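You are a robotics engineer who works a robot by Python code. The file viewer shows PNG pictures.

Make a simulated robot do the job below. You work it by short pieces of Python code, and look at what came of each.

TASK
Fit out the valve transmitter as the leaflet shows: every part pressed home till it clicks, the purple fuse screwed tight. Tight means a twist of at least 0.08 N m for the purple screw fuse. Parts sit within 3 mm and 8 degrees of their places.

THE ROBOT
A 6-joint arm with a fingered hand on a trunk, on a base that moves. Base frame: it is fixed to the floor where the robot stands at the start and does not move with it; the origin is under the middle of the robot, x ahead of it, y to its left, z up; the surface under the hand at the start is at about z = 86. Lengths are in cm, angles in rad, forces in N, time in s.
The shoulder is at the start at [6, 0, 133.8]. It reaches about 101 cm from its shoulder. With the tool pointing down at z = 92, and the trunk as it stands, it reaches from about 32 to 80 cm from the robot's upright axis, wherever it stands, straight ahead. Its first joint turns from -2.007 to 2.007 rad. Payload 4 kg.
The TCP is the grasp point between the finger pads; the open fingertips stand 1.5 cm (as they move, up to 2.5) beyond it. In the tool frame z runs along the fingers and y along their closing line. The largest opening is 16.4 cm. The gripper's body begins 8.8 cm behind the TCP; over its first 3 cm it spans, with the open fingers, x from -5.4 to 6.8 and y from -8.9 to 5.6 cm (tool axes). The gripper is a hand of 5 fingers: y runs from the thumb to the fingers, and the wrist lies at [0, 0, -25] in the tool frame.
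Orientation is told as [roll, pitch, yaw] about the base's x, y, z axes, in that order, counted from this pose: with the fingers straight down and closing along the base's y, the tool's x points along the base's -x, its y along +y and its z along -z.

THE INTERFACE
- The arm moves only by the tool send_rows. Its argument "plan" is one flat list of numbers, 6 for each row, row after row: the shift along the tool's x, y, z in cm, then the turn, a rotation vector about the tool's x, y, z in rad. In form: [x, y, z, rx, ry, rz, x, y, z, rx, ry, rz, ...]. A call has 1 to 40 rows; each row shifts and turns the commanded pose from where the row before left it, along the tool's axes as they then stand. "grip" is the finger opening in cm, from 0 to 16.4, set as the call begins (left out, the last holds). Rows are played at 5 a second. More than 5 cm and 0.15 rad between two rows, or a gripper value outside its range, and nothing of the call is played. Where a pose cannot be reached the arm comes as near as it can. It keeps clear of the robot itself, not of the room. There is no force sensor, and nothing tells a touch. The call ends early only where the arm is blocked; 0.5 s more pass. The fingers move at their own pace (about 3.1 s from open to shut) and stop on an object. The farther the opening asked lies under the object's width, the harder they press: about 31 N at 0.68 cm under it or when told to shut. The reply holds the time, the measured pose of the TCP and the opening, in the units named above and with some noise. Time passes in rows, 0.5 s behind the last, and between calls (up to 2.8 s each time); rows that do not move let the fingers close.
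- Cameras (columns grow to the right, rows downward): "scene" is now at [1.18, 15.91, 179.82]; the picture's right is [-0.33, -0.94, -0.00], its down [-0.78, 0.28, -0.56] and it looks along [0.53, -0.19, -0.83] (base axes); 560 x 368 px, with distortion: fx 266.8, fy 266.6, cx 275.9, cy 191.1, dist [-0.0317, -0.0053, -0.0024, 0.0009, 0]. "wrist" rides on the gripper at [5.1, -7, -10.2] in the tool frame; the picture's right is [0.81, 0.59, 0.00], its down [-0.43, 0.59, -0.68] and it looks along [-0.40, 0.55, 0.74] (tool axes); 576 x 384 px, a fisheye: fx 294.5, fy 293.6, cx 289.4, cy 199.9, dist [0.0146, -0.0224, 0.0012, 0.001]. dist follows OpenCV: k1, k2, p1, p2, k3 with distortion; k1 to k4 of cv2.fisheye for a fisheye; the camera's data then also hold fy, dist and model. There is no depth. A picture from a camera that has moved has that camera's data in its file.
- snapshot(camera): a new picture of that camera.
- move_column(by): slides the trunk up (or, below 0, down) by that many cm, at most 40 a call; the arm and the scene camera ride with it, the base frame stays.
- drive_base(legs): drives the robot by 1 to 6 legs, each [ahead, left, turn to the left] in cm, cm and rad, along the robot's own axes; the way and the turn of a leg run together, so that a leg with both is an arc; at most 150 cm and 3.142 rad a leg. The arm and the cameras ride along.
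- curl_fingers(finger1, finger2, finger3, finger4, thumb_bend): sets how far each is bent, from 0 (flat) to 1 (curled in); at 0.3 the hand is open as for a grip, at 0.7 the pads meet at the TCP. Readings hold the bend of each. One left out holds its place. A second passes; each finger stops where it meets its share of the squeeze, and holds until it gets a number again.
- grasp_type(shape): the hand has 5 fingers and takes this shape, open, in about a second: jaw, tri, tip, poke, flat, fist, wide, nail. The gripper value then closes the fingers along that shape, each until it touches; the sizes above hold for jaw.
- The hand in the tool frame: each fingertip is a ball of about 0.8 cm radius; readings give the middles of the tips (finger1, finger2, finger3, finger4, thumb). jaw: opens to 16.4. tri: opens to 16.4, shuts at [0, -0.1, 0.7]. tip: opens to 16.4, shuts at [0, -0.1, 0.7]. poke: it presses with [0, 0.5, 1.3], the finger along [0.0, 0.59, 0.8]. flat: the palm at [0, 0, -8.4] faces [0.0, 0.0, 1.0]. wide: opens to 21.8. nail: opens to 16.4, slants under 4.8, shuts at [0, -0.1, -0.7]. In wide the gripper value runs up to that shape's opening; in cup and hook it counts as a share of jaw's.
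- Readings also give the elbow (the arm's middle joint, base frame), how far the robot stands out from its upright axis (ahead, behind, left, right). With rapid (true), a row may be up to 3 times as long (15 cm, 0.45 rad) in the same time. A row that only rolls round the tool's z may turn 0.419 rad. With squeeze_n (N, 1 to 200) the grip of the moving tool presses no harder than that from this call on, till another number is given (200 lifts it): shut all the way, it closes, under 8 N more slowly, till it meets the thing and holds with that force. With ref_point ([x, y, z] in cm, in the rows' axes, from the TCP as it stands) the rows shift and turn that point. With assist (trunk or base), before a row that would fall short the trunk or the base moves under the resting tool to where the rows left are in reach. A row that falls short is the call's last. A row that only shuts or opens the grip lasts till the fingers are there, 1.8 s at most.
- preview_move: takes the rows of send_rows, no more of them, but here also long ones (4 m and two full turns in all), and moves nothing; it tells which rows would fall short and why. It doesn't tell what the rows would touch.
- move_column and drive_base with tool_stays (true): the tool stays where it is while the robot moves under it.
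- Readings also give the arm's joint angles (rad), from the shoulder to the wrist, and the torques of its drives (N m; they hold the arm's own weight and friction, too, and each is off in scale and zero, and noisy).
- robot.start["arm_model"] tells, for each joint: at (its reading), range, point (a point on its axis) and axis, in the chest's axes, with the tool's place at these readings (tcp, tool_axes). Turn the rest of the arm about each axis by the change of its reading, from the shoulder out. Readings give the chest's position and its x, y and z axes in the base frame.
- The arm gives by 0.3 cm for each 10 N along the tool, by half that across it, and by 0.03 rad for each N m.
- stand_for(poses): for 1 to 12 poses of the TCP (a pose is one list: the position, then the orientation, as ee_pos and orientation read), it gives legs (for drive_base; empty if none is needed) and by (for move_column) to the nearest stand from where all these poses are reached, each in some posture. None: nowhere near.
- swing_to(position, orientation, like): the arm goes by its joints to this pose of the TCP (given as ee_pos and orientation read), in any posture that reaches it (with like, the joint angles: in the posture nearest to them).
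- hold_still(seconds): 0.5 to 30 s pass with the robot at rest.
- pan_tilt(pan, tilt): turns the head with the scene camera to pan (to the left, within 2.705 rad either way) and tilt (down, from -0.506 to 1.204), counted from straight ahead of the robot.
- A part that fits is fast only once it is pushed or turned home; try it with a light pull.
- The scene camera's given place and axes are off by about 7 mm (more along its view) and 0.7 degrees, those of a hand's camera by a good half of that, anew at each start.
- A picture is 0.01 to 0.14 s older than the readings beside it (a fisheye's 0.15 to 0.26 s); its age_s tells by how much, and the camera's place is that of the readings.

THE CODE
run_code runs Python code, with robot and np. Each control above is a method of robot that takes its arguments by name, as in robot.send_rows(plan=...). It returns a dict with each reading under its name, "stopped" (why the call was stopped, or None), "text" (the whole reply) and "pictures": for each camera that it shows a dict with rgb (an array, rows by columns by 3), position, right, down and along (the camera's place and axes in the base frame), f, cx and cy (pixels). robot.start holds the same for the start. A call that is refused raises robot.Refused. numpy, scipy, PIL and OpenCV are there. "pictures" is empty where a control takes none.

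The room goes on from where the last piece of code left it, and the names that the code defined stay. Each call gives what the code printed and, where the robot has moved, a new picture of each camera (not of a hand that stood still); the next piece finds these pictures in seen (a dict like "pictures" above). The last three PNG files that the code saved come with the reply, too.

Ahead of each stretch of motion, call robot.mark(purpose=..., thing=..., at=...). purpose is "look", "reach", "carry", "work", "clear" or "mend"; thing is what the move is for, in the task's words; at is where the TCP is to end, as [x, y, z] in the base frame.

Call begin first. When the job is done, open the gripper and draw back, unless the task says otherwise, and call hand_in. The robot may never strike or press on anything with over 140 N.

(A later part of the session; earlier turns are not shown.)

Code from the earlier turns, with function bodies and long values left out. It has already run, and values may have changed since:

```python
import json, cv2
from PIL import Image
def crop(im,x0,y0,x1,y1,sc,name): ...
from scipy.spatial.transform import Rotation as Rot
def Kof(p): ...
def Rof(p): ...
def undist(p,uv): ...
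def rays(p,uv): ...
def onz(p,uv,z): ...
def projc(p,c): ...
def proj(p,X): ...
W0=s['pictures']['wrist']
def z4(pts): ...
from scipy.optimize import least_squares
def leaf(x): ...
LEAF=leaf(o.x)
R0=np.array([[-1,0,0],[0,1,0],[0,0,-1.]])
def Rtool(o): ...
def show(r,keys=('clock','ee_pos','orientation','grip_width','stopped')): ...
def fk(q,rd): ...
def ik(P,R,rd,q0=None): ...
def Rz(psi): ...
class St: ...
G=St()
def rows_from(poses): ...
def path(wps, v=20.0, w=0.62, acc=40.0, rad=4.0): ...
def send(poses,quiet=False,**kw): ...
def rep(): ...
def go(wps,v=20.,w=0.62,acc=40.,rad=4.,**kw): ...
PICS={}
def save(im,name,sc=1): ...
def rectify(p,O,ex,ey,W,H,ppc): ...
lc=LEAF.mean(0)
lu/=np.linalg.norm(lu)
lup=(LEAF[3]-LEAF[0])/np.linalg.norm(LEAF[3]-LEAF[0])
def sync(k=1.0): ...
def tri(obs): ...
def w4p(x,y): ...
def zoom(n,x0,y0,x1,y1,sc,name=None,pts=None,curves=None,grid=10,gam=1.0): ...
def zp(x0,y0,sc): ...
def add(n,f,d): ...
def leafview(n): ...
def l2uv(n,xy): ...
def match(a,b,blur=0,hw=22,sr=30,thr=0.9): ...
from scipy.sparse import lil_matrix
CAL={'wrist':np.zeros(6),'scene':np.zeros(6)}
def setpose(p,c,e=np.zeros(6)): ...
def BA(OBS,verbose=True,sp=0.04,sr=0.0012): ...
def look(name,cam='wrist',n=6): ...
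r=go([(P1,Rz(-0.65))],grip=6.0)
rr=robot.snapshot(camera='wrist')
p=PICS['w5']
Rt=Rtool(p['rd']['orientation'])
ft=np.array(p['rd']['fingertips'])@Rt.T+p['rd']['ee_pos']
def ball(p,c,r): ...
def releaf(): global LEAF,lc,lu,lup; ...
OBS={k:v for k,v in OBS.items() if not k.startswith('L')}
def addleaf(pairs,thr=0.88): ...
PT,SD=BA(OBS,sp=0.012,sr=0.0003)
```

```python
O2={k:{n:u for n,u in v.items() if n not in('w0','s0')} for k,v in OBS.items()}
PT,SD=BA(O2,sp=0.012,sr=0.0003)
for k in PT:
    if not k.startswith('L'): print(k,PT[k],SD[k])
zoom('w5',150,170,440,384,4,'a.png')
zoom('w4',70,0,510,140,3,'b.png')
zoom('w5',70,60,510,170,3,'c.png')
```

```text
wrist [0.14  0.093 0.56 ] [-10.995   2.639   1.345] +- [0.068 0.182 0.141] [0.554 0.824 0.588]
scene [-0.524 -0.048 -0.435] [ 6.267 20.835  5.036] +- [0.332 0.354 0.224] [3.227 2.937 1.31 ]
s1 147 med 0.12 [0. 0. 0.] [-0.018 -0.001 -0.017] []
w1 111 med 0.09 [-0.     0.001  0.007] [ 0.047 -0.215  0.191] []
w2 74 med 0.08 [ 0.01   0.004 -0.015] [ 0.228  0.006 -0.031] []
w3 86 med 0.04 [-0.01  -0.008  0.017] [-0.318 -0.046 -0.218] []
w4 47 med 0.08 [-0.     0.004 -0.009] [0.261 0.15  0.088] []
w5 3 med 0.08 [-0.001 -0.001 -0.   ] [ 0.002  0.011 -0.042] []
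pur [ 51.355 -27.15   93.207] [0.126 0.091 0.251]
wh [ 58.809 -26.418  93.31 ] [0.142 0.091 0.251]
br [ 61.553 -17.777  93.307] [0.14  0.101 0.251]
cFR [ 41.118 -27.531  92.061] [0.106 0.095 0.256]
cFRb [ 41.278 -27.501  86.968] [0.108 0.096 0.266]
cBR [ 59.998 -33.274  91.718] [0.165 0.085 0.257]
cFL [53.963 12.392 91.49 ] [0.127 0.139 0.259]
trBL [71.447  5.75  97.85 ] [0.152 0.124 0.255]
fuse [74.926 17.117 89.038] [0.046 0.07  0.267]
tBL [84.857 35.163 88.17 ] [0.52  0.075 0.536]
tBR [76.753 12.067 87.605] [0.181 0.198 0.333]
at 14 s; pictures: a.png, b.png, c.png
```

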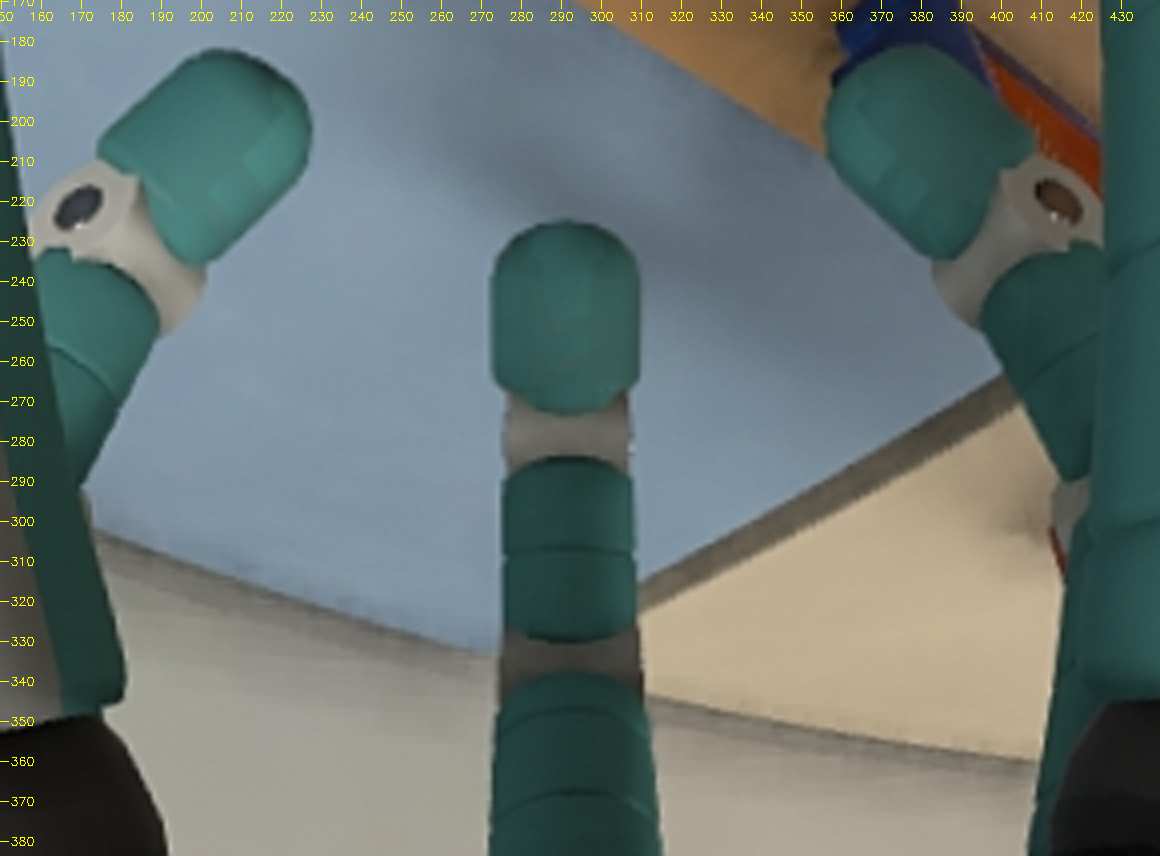

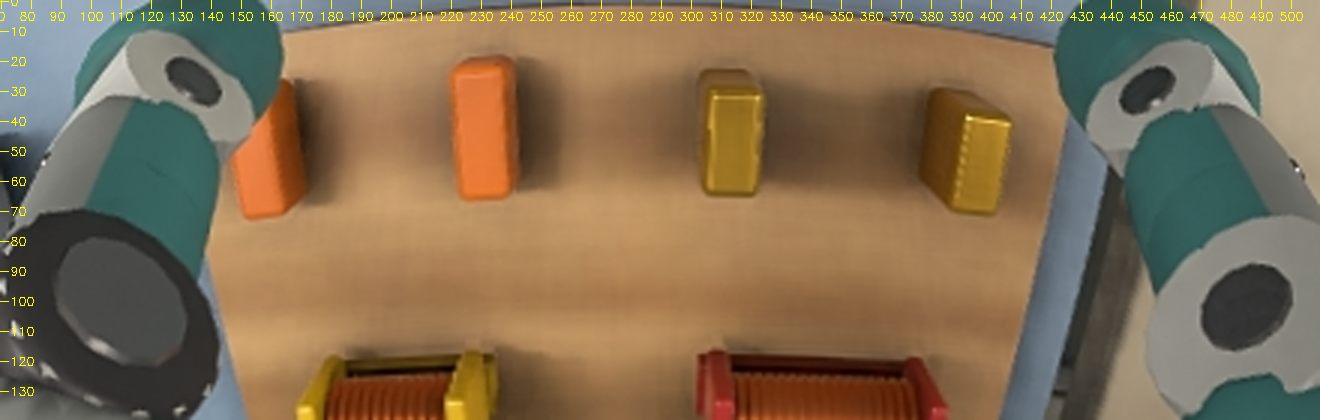

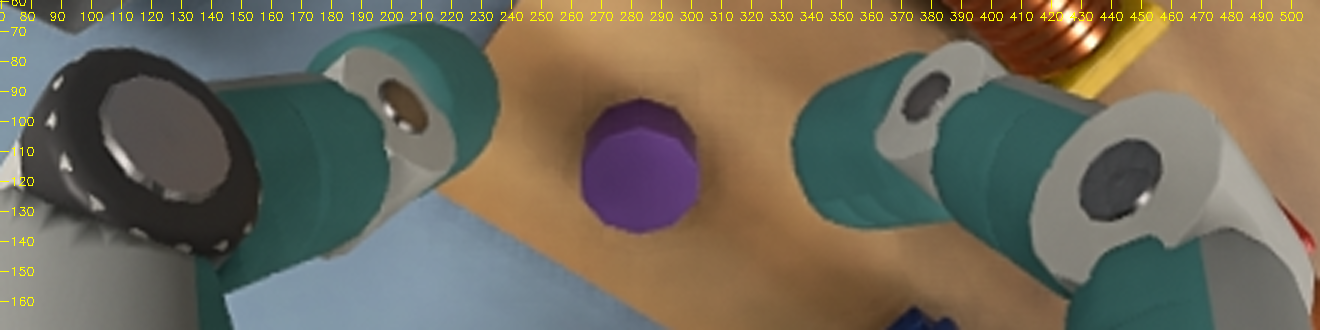

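```python
from scipy.optimize._numdiff import approx_derivative,group_columns
c36,s36=np.cos(np.radians(36)),np.sin(np.radians(36))
CAMT=np.array([8.66*s36,-8.66*c36,-10.2])
_r=np.array([c36,s36,0]); _a=np.array([-0.6772*s36,0.6772*c36,0.7358]); _a/=np.linalg.norm(_a)
CAMR=np.array([_r,np.cross(_a,_r),_a]).T
print(Rot.from_matrix(CAMR).as_rotvec()*1000)
def toolpose(p):
    o,Rc=p['raw']; Rt=Rc@CAMR.T; return o-Rt@CAMT,Rt
def tool_cam(c=None):
    c=CAL['wrist'] if c is None else c
    q={k:W0[k] for k in('f','fy','cx','cy','dist','model')}; q['raw']=(CAMT,CAMR); setpose(q,c); return q
FM=[((291.2,250),15.7),((291.8,305),14.8),((293.6,380),12.5),((291.1,290),20.3)]
def fingerres(c):
    q=tool_cam(c); d=rays(q,[u for u,_ in FM]); X=q['position']+d*np.array([L for _,L in FM])[:,None]
    a,b=rays(q,[(169.3,221.3),(414.3,220.2)]); n=np.cross(a,b)
    return np.r_[X@_r/0.05,(n@_r)/np.linalg.norm(n)/0.003]
LEVEL=[['cFR','cBR','cFL'],['tBL','tBR','tFR','tFL'],['trFL','trBL','trBR'],['wh','br','t1','t2'],['o2b','o2f','o1b','o1f']]
def BA(OBS,verbose=True,sp=0.05,sr=0.0015):
    keys=[k for k in OBS if len(OBS[k])>=2]; names=sorted({n for k in keys for n in OBS[k]})
    X0=np.array([tri(list(OBS[k].items()))[0] for k in keys])
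    isL=np.array([k.startswith('L') for k in keys]); ln=np.cross(lu,lup)
    for i in np.where(isL)[0]: X0[i]-=ln*((X0[i]-lc)@ln)
    idx={n:[i for i,k in enumerate(keys) if n in OBS[k]] for n in names}
    uv={n:np.array([OBS[keys[i]][n] for i in idx[n]]) for n in names}
    lev=[]
    for g in LEVEL:
        g=[keys.index(k) for k in g if k in keys]; lev+=[(g[0],j) for j in g[1:]]
    lev=np.array(lev); N=len(names); b=15+6*N; nf=len(fingerres(np.zeros(6)))
    def f(x):
        X=x[b:].reshape(-1,3); out=[]
        for j,n in enumerate(names):
            p=PICS[n]; setpose(p,x[0:6] if p['cam']=='wrist' else x[6:12],x[15+6*j:21+6*j])
            out.append(((proj(p,X[idx[n]])-uv[n])/0.35).ravel())
        D=X[isL]-lc
        out.append((D@ln-x[12]-x[13]*(D@lu)-x[14]*(D@lup))/0.02)
        out.append((X[lev[:,0],2]-X[lev[:,1],2])/0.02); out.append(fingerres(x[:6]))
        out.append(x[:12]/np.array([.3,.3,.3,.006,.006,.006,.5,.5,.9,.012,.012,.012]))
        out.append((x[15:b].reshape(-1,6)/np.array([sp]*3+[sr]*3)).ravel())
        return np.concatenate(out)
    x0=np.r_[CAL['wrist'],CAL['scene'],np.zeros(3+6*N),X0.ravel()]
    S=lil_matrix((len(f(x0)),len(x0)),dtype=int); r0=0
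    for j,n in enumerate(names):
        for i in idx[n]:
            S[r0:r0+2,:12]=1; S[r0:r0+2,15+6*j:21+6*j]=1; S[r0:r0+2,b+3*i:b+3*i+3]=1; r0+=2
    for i in np.where(isL)[0]: S[r0,12:15]=1; S[r0,b+3*i:b+3*i+3]=1; r0+=1
    nrob=r0
    for i,j in lev: S[r0,b+3*i+2]=1; S[r0,b+3*j+2]=1; r0+=1
    S[r0:r0+nf,:6]=1; r0+=nf
    for i in list(range(12))+list(range(15,b)): S[r0,i]=1; r0+=1
    gr=group_columns(S); x=x0
    for it in range(14):
        r_=f(x); J=approx_derivative(f,x,method='2-point',abs_step=1e-6,sparsity=(S,gr)).toarray()
        wt=1/(1+(r_/(2.5 if it>3 else 20))**2); wt[nrob:]=1
        H=J.T@(J*wt[:,None])+1e-6*np.eye(len(x)); x=x-np.linalg.solve(H,J.T@(wt*r_))
    f(x); C=np.sqrt(np.diag(np.linalg.inv(H)))
    CAL['wrist']=x[:6].copy(); CAL['scene']=x[6:12].copy(); X=x[b:].reshape(-1,3)
    for n,p in PICS.items():
        if n not in names and 'raw' in p: setpose(p,CAL[p['cam']])
    if verbose:
        print('wrist',x[:3],x[3:6]*1000,'+-',C[:3],C[3:6]*1000,'fing',fingerres(x[:6]).round(1)); print('scene',x[6:9],x[9:12]*1000)
        for j,n in enumerate(names):
            e=np.linalg.norm(proj(PICS[n],X[idx[n]])-uv[n],axis=1); print(n,len(e),'med %.2f'%np.median(e),x[15+6*j:18+6*j].round(2),(x[18+6*j:21+6*j]*1000).round(1),[keys[idx[n][i]] for i in np.where(e>1.2)[0]][:8])
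    return {k:X[i] for i,k in enumerate(keys)},{k:C[b+3*i:b+3*i+3] for i,k in enumerate(keys)}
PT,SD=BA(OBS)
for k in PT:
    if not k.startswith('L'): print(k,PT[k],SD[k])
for n in ['w0','w1','w2','w3','w4','w5']:
    P,R=toolpose(PICS[n]); rd=PICS[n]['rd']; Pf,Rf=fk(rd['joint angles'],rd)
    print(n,P,'ee',rd['ee_pos']-P,'fk',Pf-P,(Rot.from_matrix(R@R0.T).as_euler('xyz')),rd['orientation'], (P-PICS[n]['cmd'][0]) if 'cmd' in PICS[n] else '')
```

```text
[-718.861 -233.572  598.693]
wrist [-0.178 -0.086  0.571] [-11.593   6.087   3.235] +- [0.034 0.191 0.17 ] [1.291 1.423 1.262] fing [0.1 0.1 0.6 0.7 0.1]
scene [-0.284 -0.149 -0.102] [ 4.538 20.433  7.334]
s0 149 med 0.09 [-0.    0.    0.01] [ 0.   0.1 -0.2] []
s1 152 med 0.10 [ 0.01 -0.   -0.01] [-0.2 -0.1 -0.1] []
w0 33 med 0.11 [-0.01  0.03 -0.  ] [0.3 2.  1.1] []
w1 118 med 0.07 [-0.04 -0.02 -0.01] [ 0.7 -0.2  1.6] []
w2 74 med 0.06 [ 0.09  0.   -0.08] [ 1.7 -0.4 -0.7] []
w3 86 med 0.05 [-0.01 -0.01  0.04] [-0.7 -0.6 -0.9] []
w4 47 med 0.06 [ 0.01 -0.01  0.01] [-1.2 -0.1  0.2] []
w5 3 med 0.21 [-0.05 -0.01  0.04] [-1.3 -0.5  0. ] []
pur [ 51.358 -27.266  93.026] [0.109 0.071 0.265]
wh [ 58.77  -26.559  93.174] [0.101 0.065 0.256]
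br [ 61.469 -17.905  93.173] [0.106 0.073 0.257]
t2 [ 63.823 -10.498  93.175] [0.115 0.088 0.257]
t1 [65.753 -4.627 93.175] [0.121 0.093 0.257]
o2b [ 46.378 -25.148  93.003] [0.201 0.144 0.332]
o2f [ 44.276 -24.466  93.003] [0.188 0.149 0.333]
o1b [ 47.859 -20.357  93.003] [0.212 0.177 0.333]
o1f [ 45.766 -19.666  93.002] [0.199 0.181 0.333]
k3 [ 48.973 -13.232  93.015] [0.405 0.414 0.479]
y2 [57.544 -8.261 92.729] [0.58  0.54  0.526]
cFR [ 41.182 -27.627  91.707] [0.088 0.07  0.258]
cFRb [ 41.231 -27.672  86.804] [0.102 0.081 0.276]
cBR [ 59.761 -33.349  91.707] [0.114 0.065 0.258]
cFL [53.758 12.153 91.702] [0.124 0.109 0.258]
trFL [66.016  6.118 97.966] [0.202 0.195 0.262]
trBL [71.278  5.511 97.964] [0.134 0.094 0.262]
trBR [69.499 -0.418 97.969] [0.129 0.094 0.262]
fuse [74.908 16.833 88.817] [0.089 0.054 0.275]
tBL [85.314 35.005 87.549] [0.208 0.078 0.305]
tBR [76.555 11.924 87.549] [0.15  0.129 0.304]
tFR [55.429 19.755 87.549] [0.173 0.114 0.305]
tFL [64.137 42.697 87.549] [0.205 0.13  0.305]
w0 [ 25.954 -40.237 113.789] ee [ 0.066  0.007 -0.009] fk [-0.005  0.24   0.048] [-0.001 -0.001  0.001] [0.0, 0.0, 0.001] 
w1 [ 23.315 -36.912 113.763] ee [ 0.035 -0.098  0.157] fk [ 0.135 -0.053  0.205] [ 0.     0.002 -0.341] [0.005, 0.0, -0.34] [-0.035  0.098 -0.157]
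w2 [ 69.974 -18.904 107.77 ] ee [ 0.046 -0.016 -0.02 ] fk [-0.007 -0.035 -0.008] [ 0.145 -0.109 -1.415] [0.145, -0.11, -1.415] [ 0.035  0.031 -0.194]
w3 [ 79.08   -1.036 107.751] ee [-0.06  -0.074 -0.011] fk [0.013 0.015 0.036] [ 0.144 -0.109 -1.416] [0.145, -0.11, -1.415] [ 0.158  0.03  -0.213]
w4 [ 66.173  30.235 101.428] ee [-0.043  0.005  0.002] fk [-0.037  0.072 -0.06 ] [-0.     0.002 -1.287] [0.001, 0.002, -1.286] [ 0.073  0.235 -0.072]
w5 [74.694 17.231 95.283] ee [-0.104 -0.141  0.127] fk [-0.084  0.006  0.203] [-0.003  0.005 -0.646] [-0.003, 0.005, -0.647] [ 0.094 -0.069 -0.217]
at 14 s; pictures: none, as the robot has not moved
```

```python
from scipy.spatial import ConvexHull
from scipy.ndimage import map_coordinates,gaussian_filter1d
TH=np.linspace(0,2*np.pi,48,endpoint=False)
def circ(r,z,c=(0,0)): return np.c_[c[0]+r*np.cos(TH),c[1]+r*np.sin(TH),np.full(len(TH),z)]
def cyl(r,z0,z1,c=(0,0),r1=None): return np.r_[circ(r,z0,c),circ(r if r1 is None else r1,z1,c)]
_g=np.array([(a,b,c) for a in(0,.5,1) for b in(0,.5,1) for c in(0,.5,1) if max(a,b,c)==1]); _g=_g/np.linalg.norm(_g,axis=1)[:,None]
def rbox(hx,hy,z0,z1,bv=0.12,c=(0,0)):
    out=[]
    for sx in(-1,1):
        for sy in(-1,1):
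            for sz,z in((-1,z0+bv),(1,z1-bv)):
                out.append(np.array([c[0]+sx*(hx-bv),c[1]+sy*(hy-bv),z])+bv*_g*[sx,sy,sz])
    return np.concatenate(out)
def place(prims,pos,rv): 
    R=Rot.from_rotvec(rv).as_matrix() if np.shape(rv)==(3,) else rv
    return [(k,X@R.T+np.array(pos)) for k,X in prims]
def contour(p,prims,step=1.5):
    # samples (prim,i,j,t), their pixels and outward normals
    hulls=[]; S=[]; U=[]; Nn=[]; Kd=[]
    for k,X in prims:
        uv=proj(p,X)
        hulls.append(uv[ConvexHull(uv).vertices].astype(np.float32) if k in('hull','occ') else None)
    for m,(k,X) in enumerate(prims):
        if k=='occ': continue
        uv=proj(p,X)
        if k=='line': pairs=[(i,i+1) for i in range(len(X)-1)]; sg=1
        else:
            v=ConvexHull(uv).vertices if k=='hull' else np.arange(len(X)); pairs=list(zip(v,np.roll(v,-1)))
            sg=np.sign(np.sum(uv[v][:,0]*np.roll(uv[v][:,1],-1)-uv[v][:,1]*np.roll(uv[v][:,0],-1)))
        acc=step/2
        for i,j in pairs:
            L=np.linalg.norm(uv[j]-uv[i])
            if L<1e-6: continue
            ts=np.arange(acc,L,step); acc=(acc-L) if not len(ts) else ts[-1]+step-L
            if not len(ts): continue
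            ts=ts/L; Xs=X[i]+ts[:,None]*(X[j]-X[i]); a=proj(p,Xs); tn=proj(p,Xs+0.01*(X[j]-X[i]))-a; tn/=np.linalg.norm(tn,axis=1)[:,None]
            for t,u,d in zip(ts,a,tn):
                if any(h is not None and mm!=m and (k=='hull' or prims[mm][0]=='occ') and cv2.pointPolygonTest(h,(float(u[0]),float(u[1])),True)>-1.0 for mm,h in enumerate(hulls)): continue
                S.append((m,i,j,t)); U.append(u); Nn.append(sg*np.array([d[1],-d[0]])); Kd.append(k)
    return np.array(S).reshape(-1,4),np.array(U).reshape(-1,2),np.array(Nn).reshape(-1,2),np.array(Kd)
def hsv(c): 
    h=cv2.cvtColor((np.clip(c,0,255)/255.).astype(np.float32).reshape(-1,1,3),cv2.COLOR_RGB2HSV).reshape(-1,3); return h[:,0],h[:,1],h[:,2]
def edges(p,U,Nn,sr,gmin=4.):
    if 'lin' not in p: p['lin']=cv2.resize(p['rgb'].astype(np.float32),None,fx=2,fy=2,interpolation=cv2.INTER_CUBIC)
    ts=np.arange(-sr-2.5,sr+2.51,0.25); T=Nn[:,::-1]*[1,-1]
    pr=0
    for a in(-.6,0,.6):
        q=(U[:,None]+a*T[:,None]+ts[None,:,None]*Nn[:,None]).astype(np.float32)*2+.5
        pr=pr+cv2.remap(p['lin'],q[...,0],q[...,1],cv2.INTER_LINEAR,borderMode=cv2.BORDER_REPLICATE)/3
    g=np.linalg.norm(gaussian_filter1d(pr,1.6,axis=1,order=1),axis=2)*4
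    pk=(g>=np.roll(g,1,1))&(g>np.roll(g,-1,1))&(np.abs(ts)<=sr)[None]
    sc=np.where(pk,g*np.exp(-0.5*(ts/(0.8*sr))**2),0); i=np.clip(sc.argmax(1),8,len(ts)-9); a=np.arange(len(U))
    den=g[a,i-1]-2*g[a,i]+g[a,i+1]; off=ts[i]+0.25*np.clip(0.5*(g[a,i-1]-g[a,i+1])/np.where(den==0,-1,den),-1,1)
    good=(sc.max(1)>0)&(g[a,i]>gmin)&(U[:,0]>2)&(U[:,1]>2)&(U[:,0]<p['rgb'].shape[1]-3)&(U[:,1]<p['rgb'].shape[0]-3)
    return off,good,pr[a,i-8],pr[a,i+8]
def fit(model,x0,sig,pics,ok=None,srs=(5,3,2,1.5),mask=None,gmin=4.,verbose=True):
    # model(x,name)->prims ; sig: prior sd (0 = fixed)
    x0=np.array(x0,float); sig=np.array(sig,float); fr=np.where(sig>0)[0]; x=x0.copy()
    for sr in srs:
        D=[]
        for n in pics:
            p=PICS[n] if isinstance(n,str) else n
            S,U,Nn,Kd=contour(p,model(x,n)); off,good,ci,co=edges(p,U,Nn,sr,gmin)
            if ok is not None: good&=ok(ci,co,Kd)
            if mask is not None: good&=mask(n,U)
            D.append((n,p,S[good],(U+off[:,None]*Nn)[good],Nn[good]))
        def f(y):
            xx=x.copy(); xx[fr]=y; out=[]
            for n,p,S,Tg,Nn in D:
                pr=model(xx,n); o=np.cumsum([0]+[len(X) for _,X in pr]); A=np.concatenate([X for _,X in pr])
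                b=o[S[:,0].astype(int)]; X=A[b+S[:,1].astype(int)]*(1-S[:,3:])+A[b+S[:,2].astype(int)]*S[:,3:]
                e=((proj(p,X)-Tg)*Nn).sum(1); c=max(0.4,sr*0.25)
                out.append(np.sign(e)*c*np.sqrt(np.log1p((e/c)**2))/0.6)
            return np.concatenate(out+[(y-x0[fr])/sig[fr]])
        o=least_squares(f,x[fr],x_scale=np.minimum(sig[fr],0.1)); x[fr]=o.x
    sd=np.zeros(len(x)); sd[fr]=np.sqrt(np.diag(np.linalg.inv(o.jac.T@o.jac)))
    G.fit=[(n,Tg) for n,p,S,Tg,Nn in D]; G.model=(model,x.copy())
    if verbose: print('fit',x.round(3),'sd',sd.round(3),'n',[len(d[2]) for d in D],'rms %.2f'%(0.6*np.sqrt(np.mean(o.fun[:-len(fr)]**2))))
    return x
def showfit(name,pad=12,H=520,gam=1.0,only=None):
    model,x=G.model; tiles=[]
    for n,Tg in G.fit:
        if only and n not in only: continue
        p=PICS[n] if isinstance(n,str) else n
        S,U,Nn,Kd=contour(p,model(x,n),0.8); U=U[(U[:,0]>0)&(U[:,0]<575)&(U[:,1]>0)&(U[:,1]<383)]
        lo=np.maximum(np.floor(U.min(0)-pad),0).astype(int); hi=np.ceil(U.max(0)+pad).astype(int)
        sc=max(1,int(min(H/(hi[1]-lo[1]),(1500/len(G.fit if not only else only))/(hi[0]-lo[0]))))
        c=zoom(p,lo[0],lo[1],hi[0],hi[1],sc,gam=gam,grid=10 if sc>3 else 20)
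        for pts,col in((U,(0,255,255)),(Tg,(255,40,40))):
            for u in pts:
                a=((u-lo+.5)*sc-.5)*16; cv2.circle(c,(int(a[0]),int(a[1])),14,col,-1,cv2.LINE_AA,4)
        tiles.append(c)
    h=max(t.shape[0] for t in tiles)
    Image.fromarray(np.concatenate([np.pad(t,((0,h-t.shape[0]),(0,4),(0,0))) for t in tiles],1)).save(name)
def mcyl(x,n): return place([('hull',cyl(x[3],0,x[4])),('ring',circ(x[3],x[4]))],x[:3],[0,0,0])
FUSE=fit(mcyl,[74.9,16.85,87.4,1.15,1.5],[.5,.5,.5,.3,.5],['w4','w5'])
showfit('a.png')
```

```text
fit [74.878 16.806 87.391  1.214  1.559] sd [0.011 0.005 0.03  0.005 0.029] n [93, 168] rms 0.28
at 14 s; pictures: a.png
```

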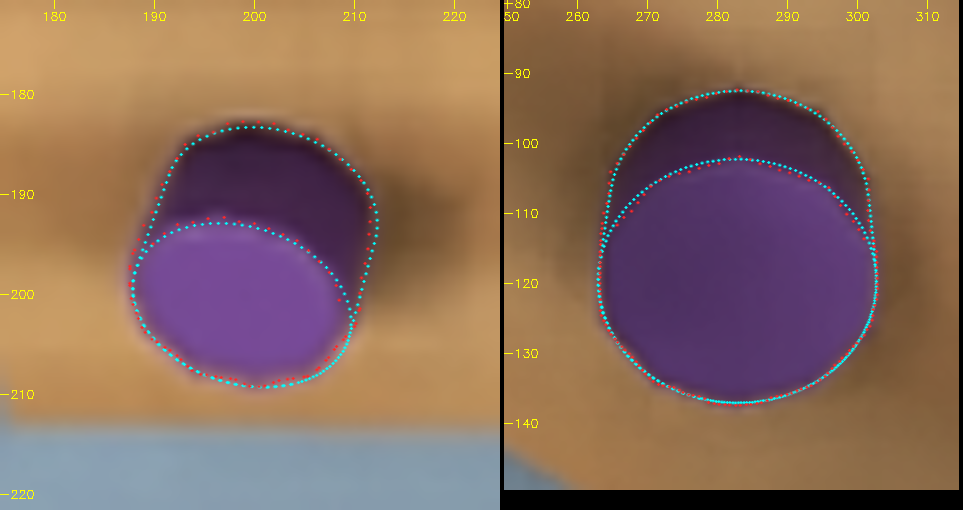

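```python
q=tool_cam()
def onplane(uv,az,off):
    n=np.array([-np.sin(az),np.cos(az),0]); d=rays(q,[uv])[0]; X=q['position']+d*(off-q['position']@n)/(d@n); return np.array([X@[np.cos(az),np.sin(az),0],X[2]])
az=np.radians(-18)
print('open 6: distal',onplane((378.3,91.7),az,-0.85),'mid',onplane((443,119.5),az,-0.95),'base',onplane((470,345),az,-1))
print('open 16: distal',onplane((452,29.7),az,-0.85),'mid',onplane((485.3,102),az,-0.95),'base',onplane((470,345),az,-1))
CNT=[5]
def wl(n=4):
    CNT[0]+=1; nm='w%d'%CNT[0]; p=look(nm,'wrist',n); p['P'],p['R']=toolpose(p); G.n=nm; return p
def sync(p=None):
    p=p or PICS[G.n]; G.P,G.R=toolpose(p)
def state(p=None):
    p=p or PICS[G.n]; P,R=toolpose(p)
    print(G.n,'true',P.round(2),Rot.from_matrix(R@R0.T).as_euler('xyz').round(3),'-cmd',(P-G.P).round(2),(Rot.from_matrix(R@G.R.T).as_rotvec()*1000).round(0),'grip',G.r['grip_width'],'tq',G.r['joint torques'])
def grip(g,n=1,**kw): return send([(G.P.copy(),G.R.copy())]*n,grip=g,quiet=True,**kw)
G.n='w5'; sync()
go([([74.88,16.81,92.5],Rz(-0.65)),([74.88,16.81,89.1],Rz(-0.65))],v=10,grip=4.2,rad=1.5)
p=wl(); state(); print(G.r['fingertips'])
```

```text
open 6: distal [ 5.606 -1.381] mid [ 6.527 -4.63 ] base [ 5.207 -8.82 ]
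open 16: distal [ 8.582 -1.933] mid [ 7.443 -5.133] base [ 5.207 -8.82 ]
t 15.9 ee [74.75, 16.86, 89.25] [-0.005, -0.006, -0.647] err [-0.13  0.05  0.15] [-8. -2.  3.] grip 4.2 q [-0.503, 1.082, 0.0, 1.511, -0.009, 0.546, -0.754]
w6 true [74.78 16.79 89.32] [-0.004 -0.004 -0.649] -cmd [-0.1  -0.02  0.22] [-5. -1.  1.] grip 4.2 tq [-1.47, -24.89, -0.23, -6.19, -0.01, -0.28, -0.3]
[[2.68, -0.92, 0.57], [1.73, 2.36, 0.62], [-1.67, 2.34, 0.62], [-2.73, -0.91, 0.53], [-0.05, -2.84, 0.71]]
at 16 s; pictures: scene, wrist
```

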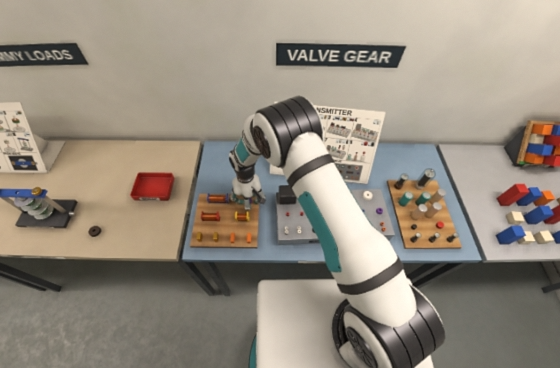

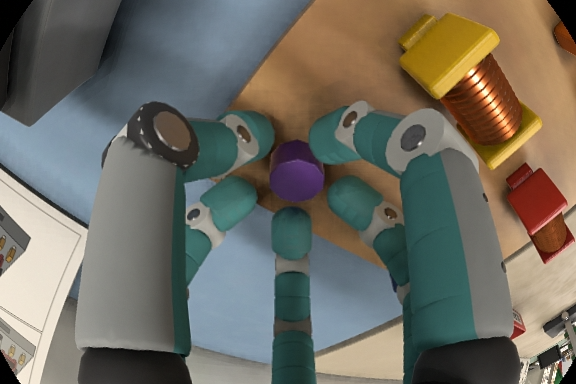

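```python
def hue_ok(h0,dh,smin=0.25,vmin=0.05):
    def isin(c):
        h,s_,v=hsv(c); return (np.abs((h-h0+180)%360-180)<dh)&(s_>smin)&(v>vmin)
    return isin
def okf(isin,notout=None):
    def ok(ci,co,Kd):
        g=isin(ci)&(~isin(co)|(Kd!='hull'))
        return g if notout is None else g&~notout(co)
    return ok
FING=hue_ok(172,22,0.25)
purple=hue_ok(280,35)
x=fit(mcyl,FUSE,[.5,.5,0,0,0],['w6'],ok=okf(purple,FING)); showfit('a.png')
P,R=toolpose(PICS['w6']); print(R.T@(x[:3]-P))
x=fit(mcyl,FUSE,[.5,.5,.5,0,0],['w6'],ok=okf(purple,FING)); print(R.T@(x[:3]-P))
```

```text
fit [74.773 16.997 87.391  1.214  1.559] sd [0.005 0.005 0.    0.    0.   ] n [186] rms 0.34
[0.137 0.171 1.93 ]
fit [74.763 16.993 87.404  1.214  1.559] sd [0.02  0.008 0.025 0.    0.   ] n [187] rms 0.34
[0.141 0.161 1.917]
at 16 s; pictures: a.png
```

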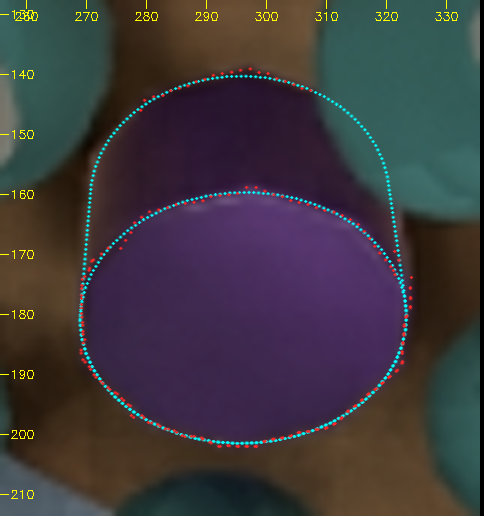

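```python
def nudge(dt,n=1,rv=(0,0,0),**kw):
    # shift given in tool axes
    P1=G.P+G.R@np.array(dt,float); 
    return send([(G.P+(P1-G.P)*k/n,G.R@Rot.from_rotvec(np.array(rv)*k/n).as_matrix()) for k in range(1,n+1)],quiet=True,**kw)
nudge([0.12,0.15,0.28])
r=grip(0.0,3); print(r['text'])
p=wl(); state()
x=fit(mcyl,FUSE,[.5,.5,.5,0,0],[G.n],ok=okf(purple,FING)); showfit('a.png'); print(p['R'].T@(x[:3]-p['P']))
```

```text
clock: 18.5
ee_pos: [74.84, 17.0, 89.01]
orientation: [-0.005, -0.006, -0.647]
grip_width: 2.36
shape: jaw
bend: [0.65, 0.67, 0.67, 0.66, 0.64]
fingertips: [[1.76, -0.47, 0.55], [0.88, 1.24, 0.52], [-0.95, 1.19, 0.48], [-1.66, -0.56, 0.58], [0.01, -1.91, 0.47]]
joint angles: [-0.504, 1.087, 0.0, 1.506, -0.009, 0.545, -0.752]
joint torques: [-1.24, -24.97, -0.36, -6.7, 0.12, -0.15, -0.34]
elbow: [50.58, 13.04, 146.38]
joints allow a turn about the tool's z of: [3.665, -2.269]
trunk travel left (down, up): [-86.6, 12.4]
robot x, y, heading: [12.46, 9.57, -0.34]
stands out: [62.6, 34.4, 34.0, 30.8]
chest position: [12.57, 9.77, 133.73]
chest axes: [[0.9425, -0.3341, -0.0018], [0.3341, 0.9425, -0.0021], [0.0024, 0.0013, 1.0]]
head pan, tilt: [0.002, 1.002]
w7 true [74.79 16.9  88.96] [-0.002 -0.004 -0.647] -cmd [-0.09 -0.11  0.14] [-5. -2.  3.] grip 2.36 tq [-1.24, -24.97, -0.36, -6.7, 0.12, -0.15, -0.34]
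fit [74.701 16.834 87.668  1.214  1.559] sd [0.05  0.019 0.074 0.    0.   ] n [52] rms 0.26
[ 0.035 -0.097  1.288]
at 18 s; pictures: scene, wrist, a.png
```

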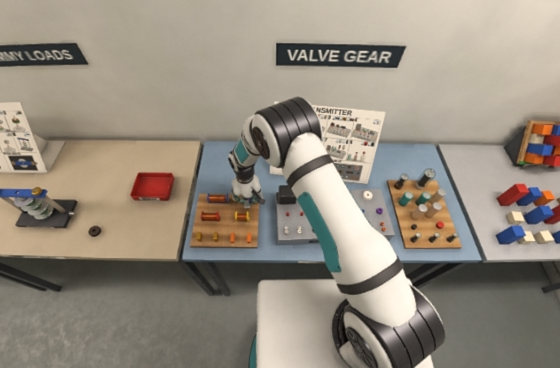

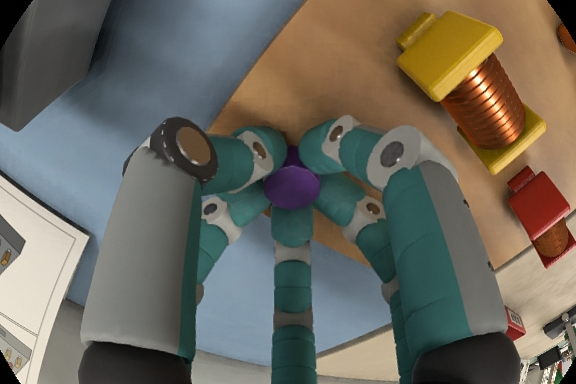

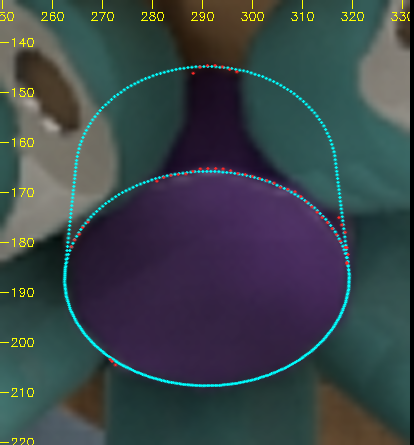

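```python
PS=np.array([51.36,-27.27,93.0])
robot.mark(purpose='carry',thing='purple fuse',at=[51.36,-27.27,94.6])
a=G.P.copy(); Ra=G.R.copy()
print(ik(PS+[0,0,8],Rz(0.5),G.r))
go([(a+[0,0,3.0],Ra)],v=6,acc=15,quiet=True)
go([(a+[-3,0,13.5],Rz(-0.55)),([60,2,104],Rz(-0.2)),(PS+[0,0,8.5],Rz(0.5))],rad=7)
p=wl(); state(); save(p['rgb'],'a.png',2)
```

```text
(array([ 0.473,  0.664,  0.   ,  1.956,  0.006,  0.521, -2.89 ]), np.float64(1.4210854715202004e-14))
t 24.4 ee [51.09, -27.45, 101.72] [0.002, -0.002, 0.5] err [-0.27 -0.18  0.22] [ 3. -1.  0.] grip 2.4 q [0.471, 0.641, 0.0, 1.967, 0.005, 0.534, -2.887]
w8 true [ 51.05 -27.46 101.79] [ 0.002 -0.001  0.5  ] -cmd [-0.31 -0.19  0.29] [ 3. -0.  0.] grip 2.4 tq [-1.55, -18.89, -0.24, -6.34, 0.02, -0.33, -0.29]
at 24 s; pictures: scene, wrist, a.png
```

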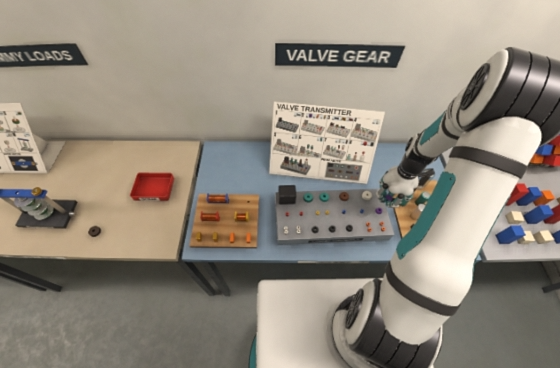

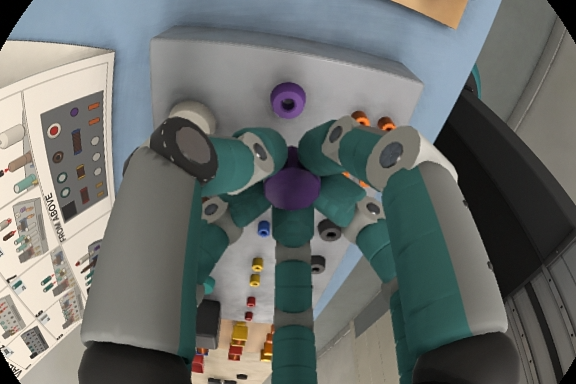

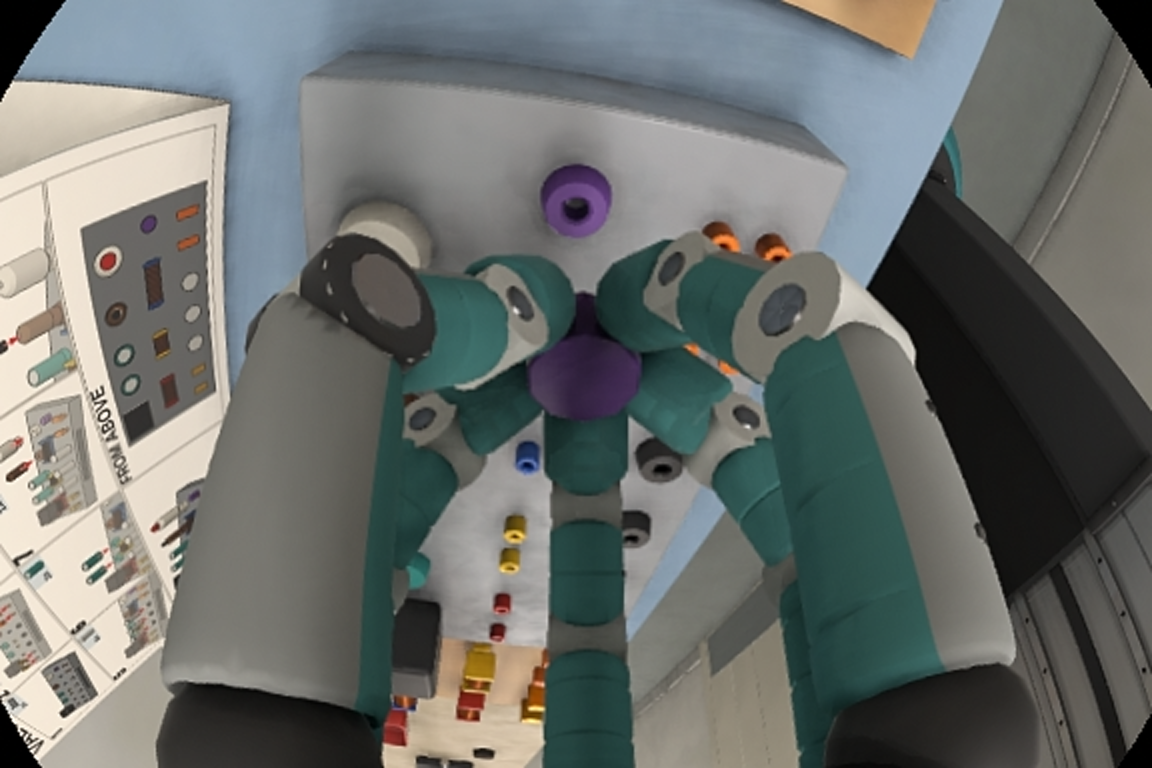

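```python
q=tool_cam(); az=np.radians(-18)
j24=(onplane((336,134),az,-0.85),onplane((391.5,154.5),az,-0.95)); j42=(onplane((350,118),az,-0.85),onplane((412.5,137),az,-0.95))
print(j24,j42)
RT=[2.0,2.9,3.8,9.0]
DJ=np.array([j24[0],j42[0],[5.606,-1.381],[8.582,-1.933]]); MJ=np.array([j24[1],j42[1],[6.527,-4.63],[7.443,-5.133]])
AZ=np.radians([-18,54,126,198,270])
def ext(x,xp,fp):
    if x<xp[0]: return fp[0]+(x-xp[0])*(fp[1]-fp[0])/(xp[1]-xp[0])
    return np.interp(x,xp,fp)
def chain(r,az):
    pts=[(r,0.7),(ext(r,RT,DJ[:,0]),ext(r,RT,DJ[:,1])),(ext(r,RT,MJ[:,0]),ext(r,RT,MJ[:,1])),(4.9,-9.0)]
    return np.array([[a*np.cos(az),a*np.sin(az),z] for a,z in pts])
def spheres(rs,rad=(0.95,1.0,1.15,1.25)):
    out=[]
    for i,(r_,az) in enumerate(zip(rs,AZ)):
        c=chain(r_,az)
        for k in range(3):
            for t in np.linspace(0,1,7): out.append(np.r_[c[k]*(1-t)+c[k+1]*t,(rad[k]*(1-t)+rad[k+1]*t)*(1.15 if i==4 else 1),i])
    return np.array(out)
def handmask(sp,grow=2):
    q=tool_cam(); m=np.zeros((384,576),np.uint8)
    for s_ in sp: cv2.fillConvexPoly(m,ball(q,s_[:3],s_[3]).round().astype(np.int32),1)
    return cv2.dilate(m,cv2.getStructuringElement(cv2.MORPH_ELLIPSE,(2*grow+1,2*grow+1)))>0
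tiles=[]
for n,r_ in(('w8',2.0),('w6',2.9),('w5',3.8),('w4',9.0)):
    m=handmask(spheres([r_]*5)); PICS[n]['occ']=m; im=PICS[n]['rgb'].copy(); e=cv2.Canny(m.astype(np.uint8)*255,50,100)>0; im[e]=(255,0,0); tiles.append(im)
for n in('w0','w1','w2','w3'): PICS[n]['occ']=PICS['w4']['occ']
save(np.concatenate([np.concatenate(tiles[:2],1),np.concatenate(tiles[2:],1)]),'a.png')
# plan view from the leaflet
L2=rectify(PICS['w2'],LEAF[3]+lu*25-lup*20,lu,-lup,18,10,70); save(L2,'b.png')
```

```text
(array([ 3.601, -1.313]), array([ 5.081, -4.309])) (array([ 4.316, -1.238]), array([ 5.733, -4.355]))
at 24 s; pictures: a.png, b.png
```

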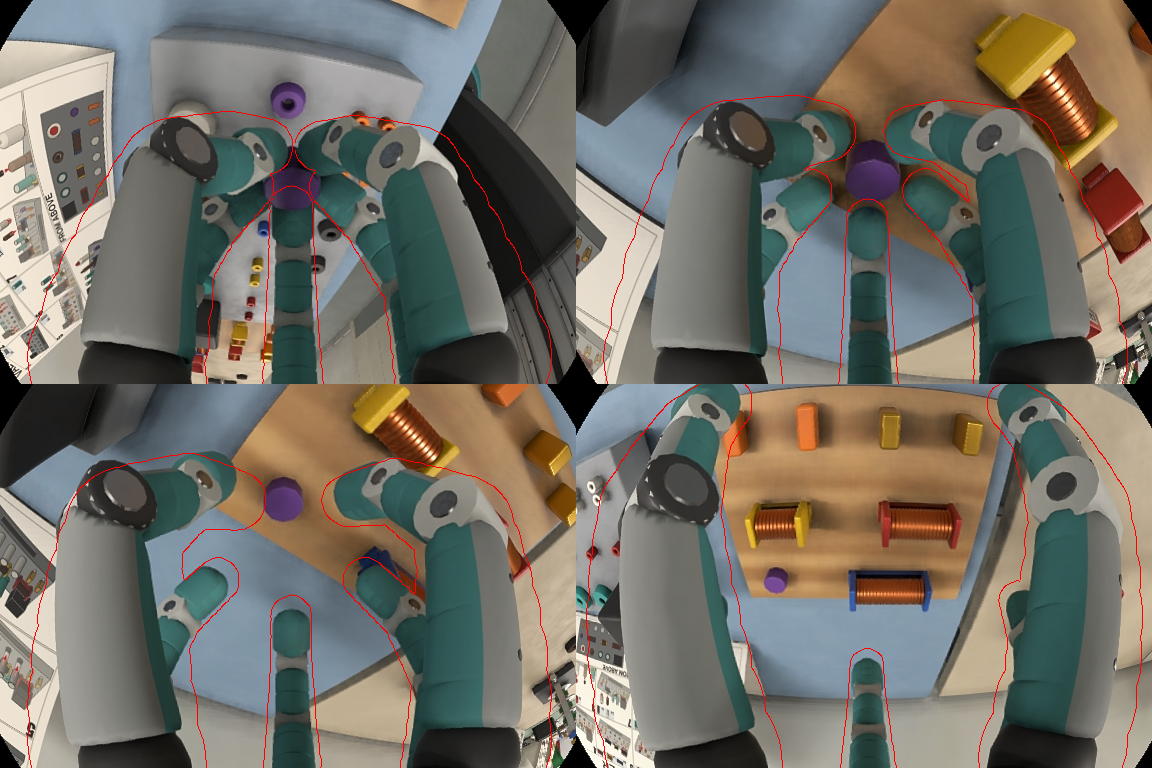

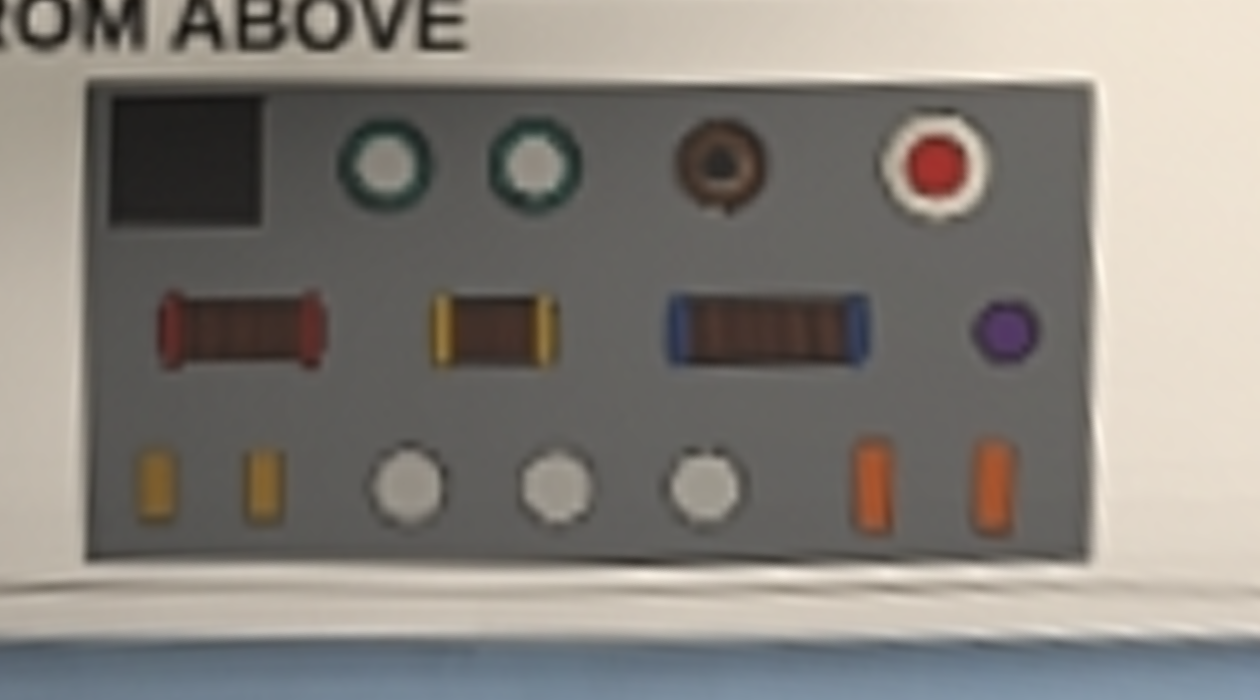

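```python
THIN=(0.9,0.85,0.85,0.9)
for n,r_ in(('w8',2.0),('w6',2.9),('w5',3.8),('w4',9.0)): PICS[n]['occ']=handmask(spheres([r_]*5,THIN),3)
for n in('w0','w1','w2','w3'): PICS[n]['occ']=PICS['w4']['occ']
def occmask(n,U):
    p=PICS[n] if isinstance(n,str) else n
    if 'occ' not in p: return np.ones(len(U),bool)
    return ~p['occ'][np.clip(U[:,1].round().astype(int),0,383),np.clip(U[:,0].round().astype(int),0,575)]
C=dict(cx=56.76,cy=-10.6,cz=91.7,yaw=-0.303-np.pi/2,L=41.7,D=19.5,yF=-6.8,yM=-0.3,yB=6.45,
 xt1=-8.46,xt2=-2.28,xbr=5.44,xwh=14.4,xr=-14.4,xy=-4.0,xb=7.47,xp=17.26,xg1=-17.97,xg2=-13.5,xk1=-7.5,xk2=-1.37,xk3=4.77,xo1=11.75,xo2=16.7,
 dr=2.5,dy=1.7,db=3.2,dg=0.75,do=1.1,rt=1.75,rbr=1.75,rwh=1.75,rp=1.2,rk=1.25,rs=0.58,hB=1.45,hp=1.35,hk=1.3,hs=1.3,ip=0.45,ik=0.4,iB=0.42,is_=0.25)
def socks(C):
    S={}
    for k in('t1','t2','br','wh'): S[k]=(C['x'+k],C['yB'],C['r'+(k if k[0]!='t' else 't')],C['hB'],C['iB'])
    for k in 'ryb':
        for sg,e in((-1,'L'),(1,'R')): S[k+e]=(C['x'+k]+sg*C['d'+k],C['yM'],C['rs'],C['hs'],C['is_'])
    S['p']=(C['xp'],C['yM'],C['rp'],C['hp'],C['ip'])
    for k in('g1','g2','o1','o2'):
        for sg,e in((-1,'f'),(1,'b')): S[k+e]=(C['x'+k],C['yF']+sg*C['d'+k[0]],C['rs'],C['hs'],C['is_'])
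    for k in('k1','k2','k3'): S[k]=(C['x'+k],C['yF'],C['rk'],C['hk'],C['ik'])
    return S
def cw(v,C_=None):
    C_=C_ or C; return np.array(v,float)@Rot.from_rotvec([0,0,C_['yaw']]).as_matrix().T+[C_['cx'],C_['cy'],C_['cz']]
def wc(X): return (np.array(X,float)-[C['cx'],C['cy'],C['cz']])@Rot.from_rotvec([0,0,C['yaw']]).as_matrix()
USED=set()
def chassis_prims(C,skip=(),edges_=True):
    pr=[]
    for k,(x,y,r_,h,ri) in socks(C).items():
        if k in skip: continue
        pr.append(('hull',cyl(r_,0,h,(x,y))[::2]))
        if ri>0.35: pr.append(('ring',circ(ri,h,(x,y))[::2]))
    if edges_:
        a,b=C['L']/2,C['D']/2; t=np.linspace(0.03,.97,20)[:,None]
        for p0,p1 in(((-a,-b),(a,-b)),((a,-b),(a,b)),((a,b),(-13,b)),((-a,3),(-a,-b))): pr.append(('line',np.c_[np.array(p0)*(1-t)+np.array(p1)*t,np.zeros(20)]))
    pr.append(('occ',rbox(3.15,2.75,0,6.25,0.1,(-16.7,6.6))))
    return place(pr,[C['cx'],C['cy'],C['cz']],[0,0,C['yaw']])
def perturb(pr,p,e):
    R=Rot.from_rotvec(e[3:]).as_matrix(); o=p['position']
    return [(k,(X-o-e[:3])@R+o) for k,X in pr]
def overlay(n,prims,name,box=(0,0,576,384),sc=2,gam=1.0):
    p=PICS[n] if isinstance(n,str) else n; S,U,Nn,Kd=contour(p,prims,2.0 if sc<4 else 1.2); c=zoom(p,*box,sc,grid=20,gam=gam)
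    for u in U:
        a=((u-np.maximum(np.array(box[:2]).astype(int),0)+.5)*sc-.5)*16
        if np.abs(a).max()<1e5: cv2.circle(c,(int(a[0]),int(a[1])),13,(0,255,255),-1,cv2.LINE_AA,4)
    if name: Image.fromarray(c).save(name)
    return c
overlay('w8',chassis_prims(C),'a.png',(130,20,450,340),4)
overlay('w1',chassis_prims(C),'b.png',(185,165,400,345),6)
```

```text
at 24 s; pictures: a.png, b.png
```

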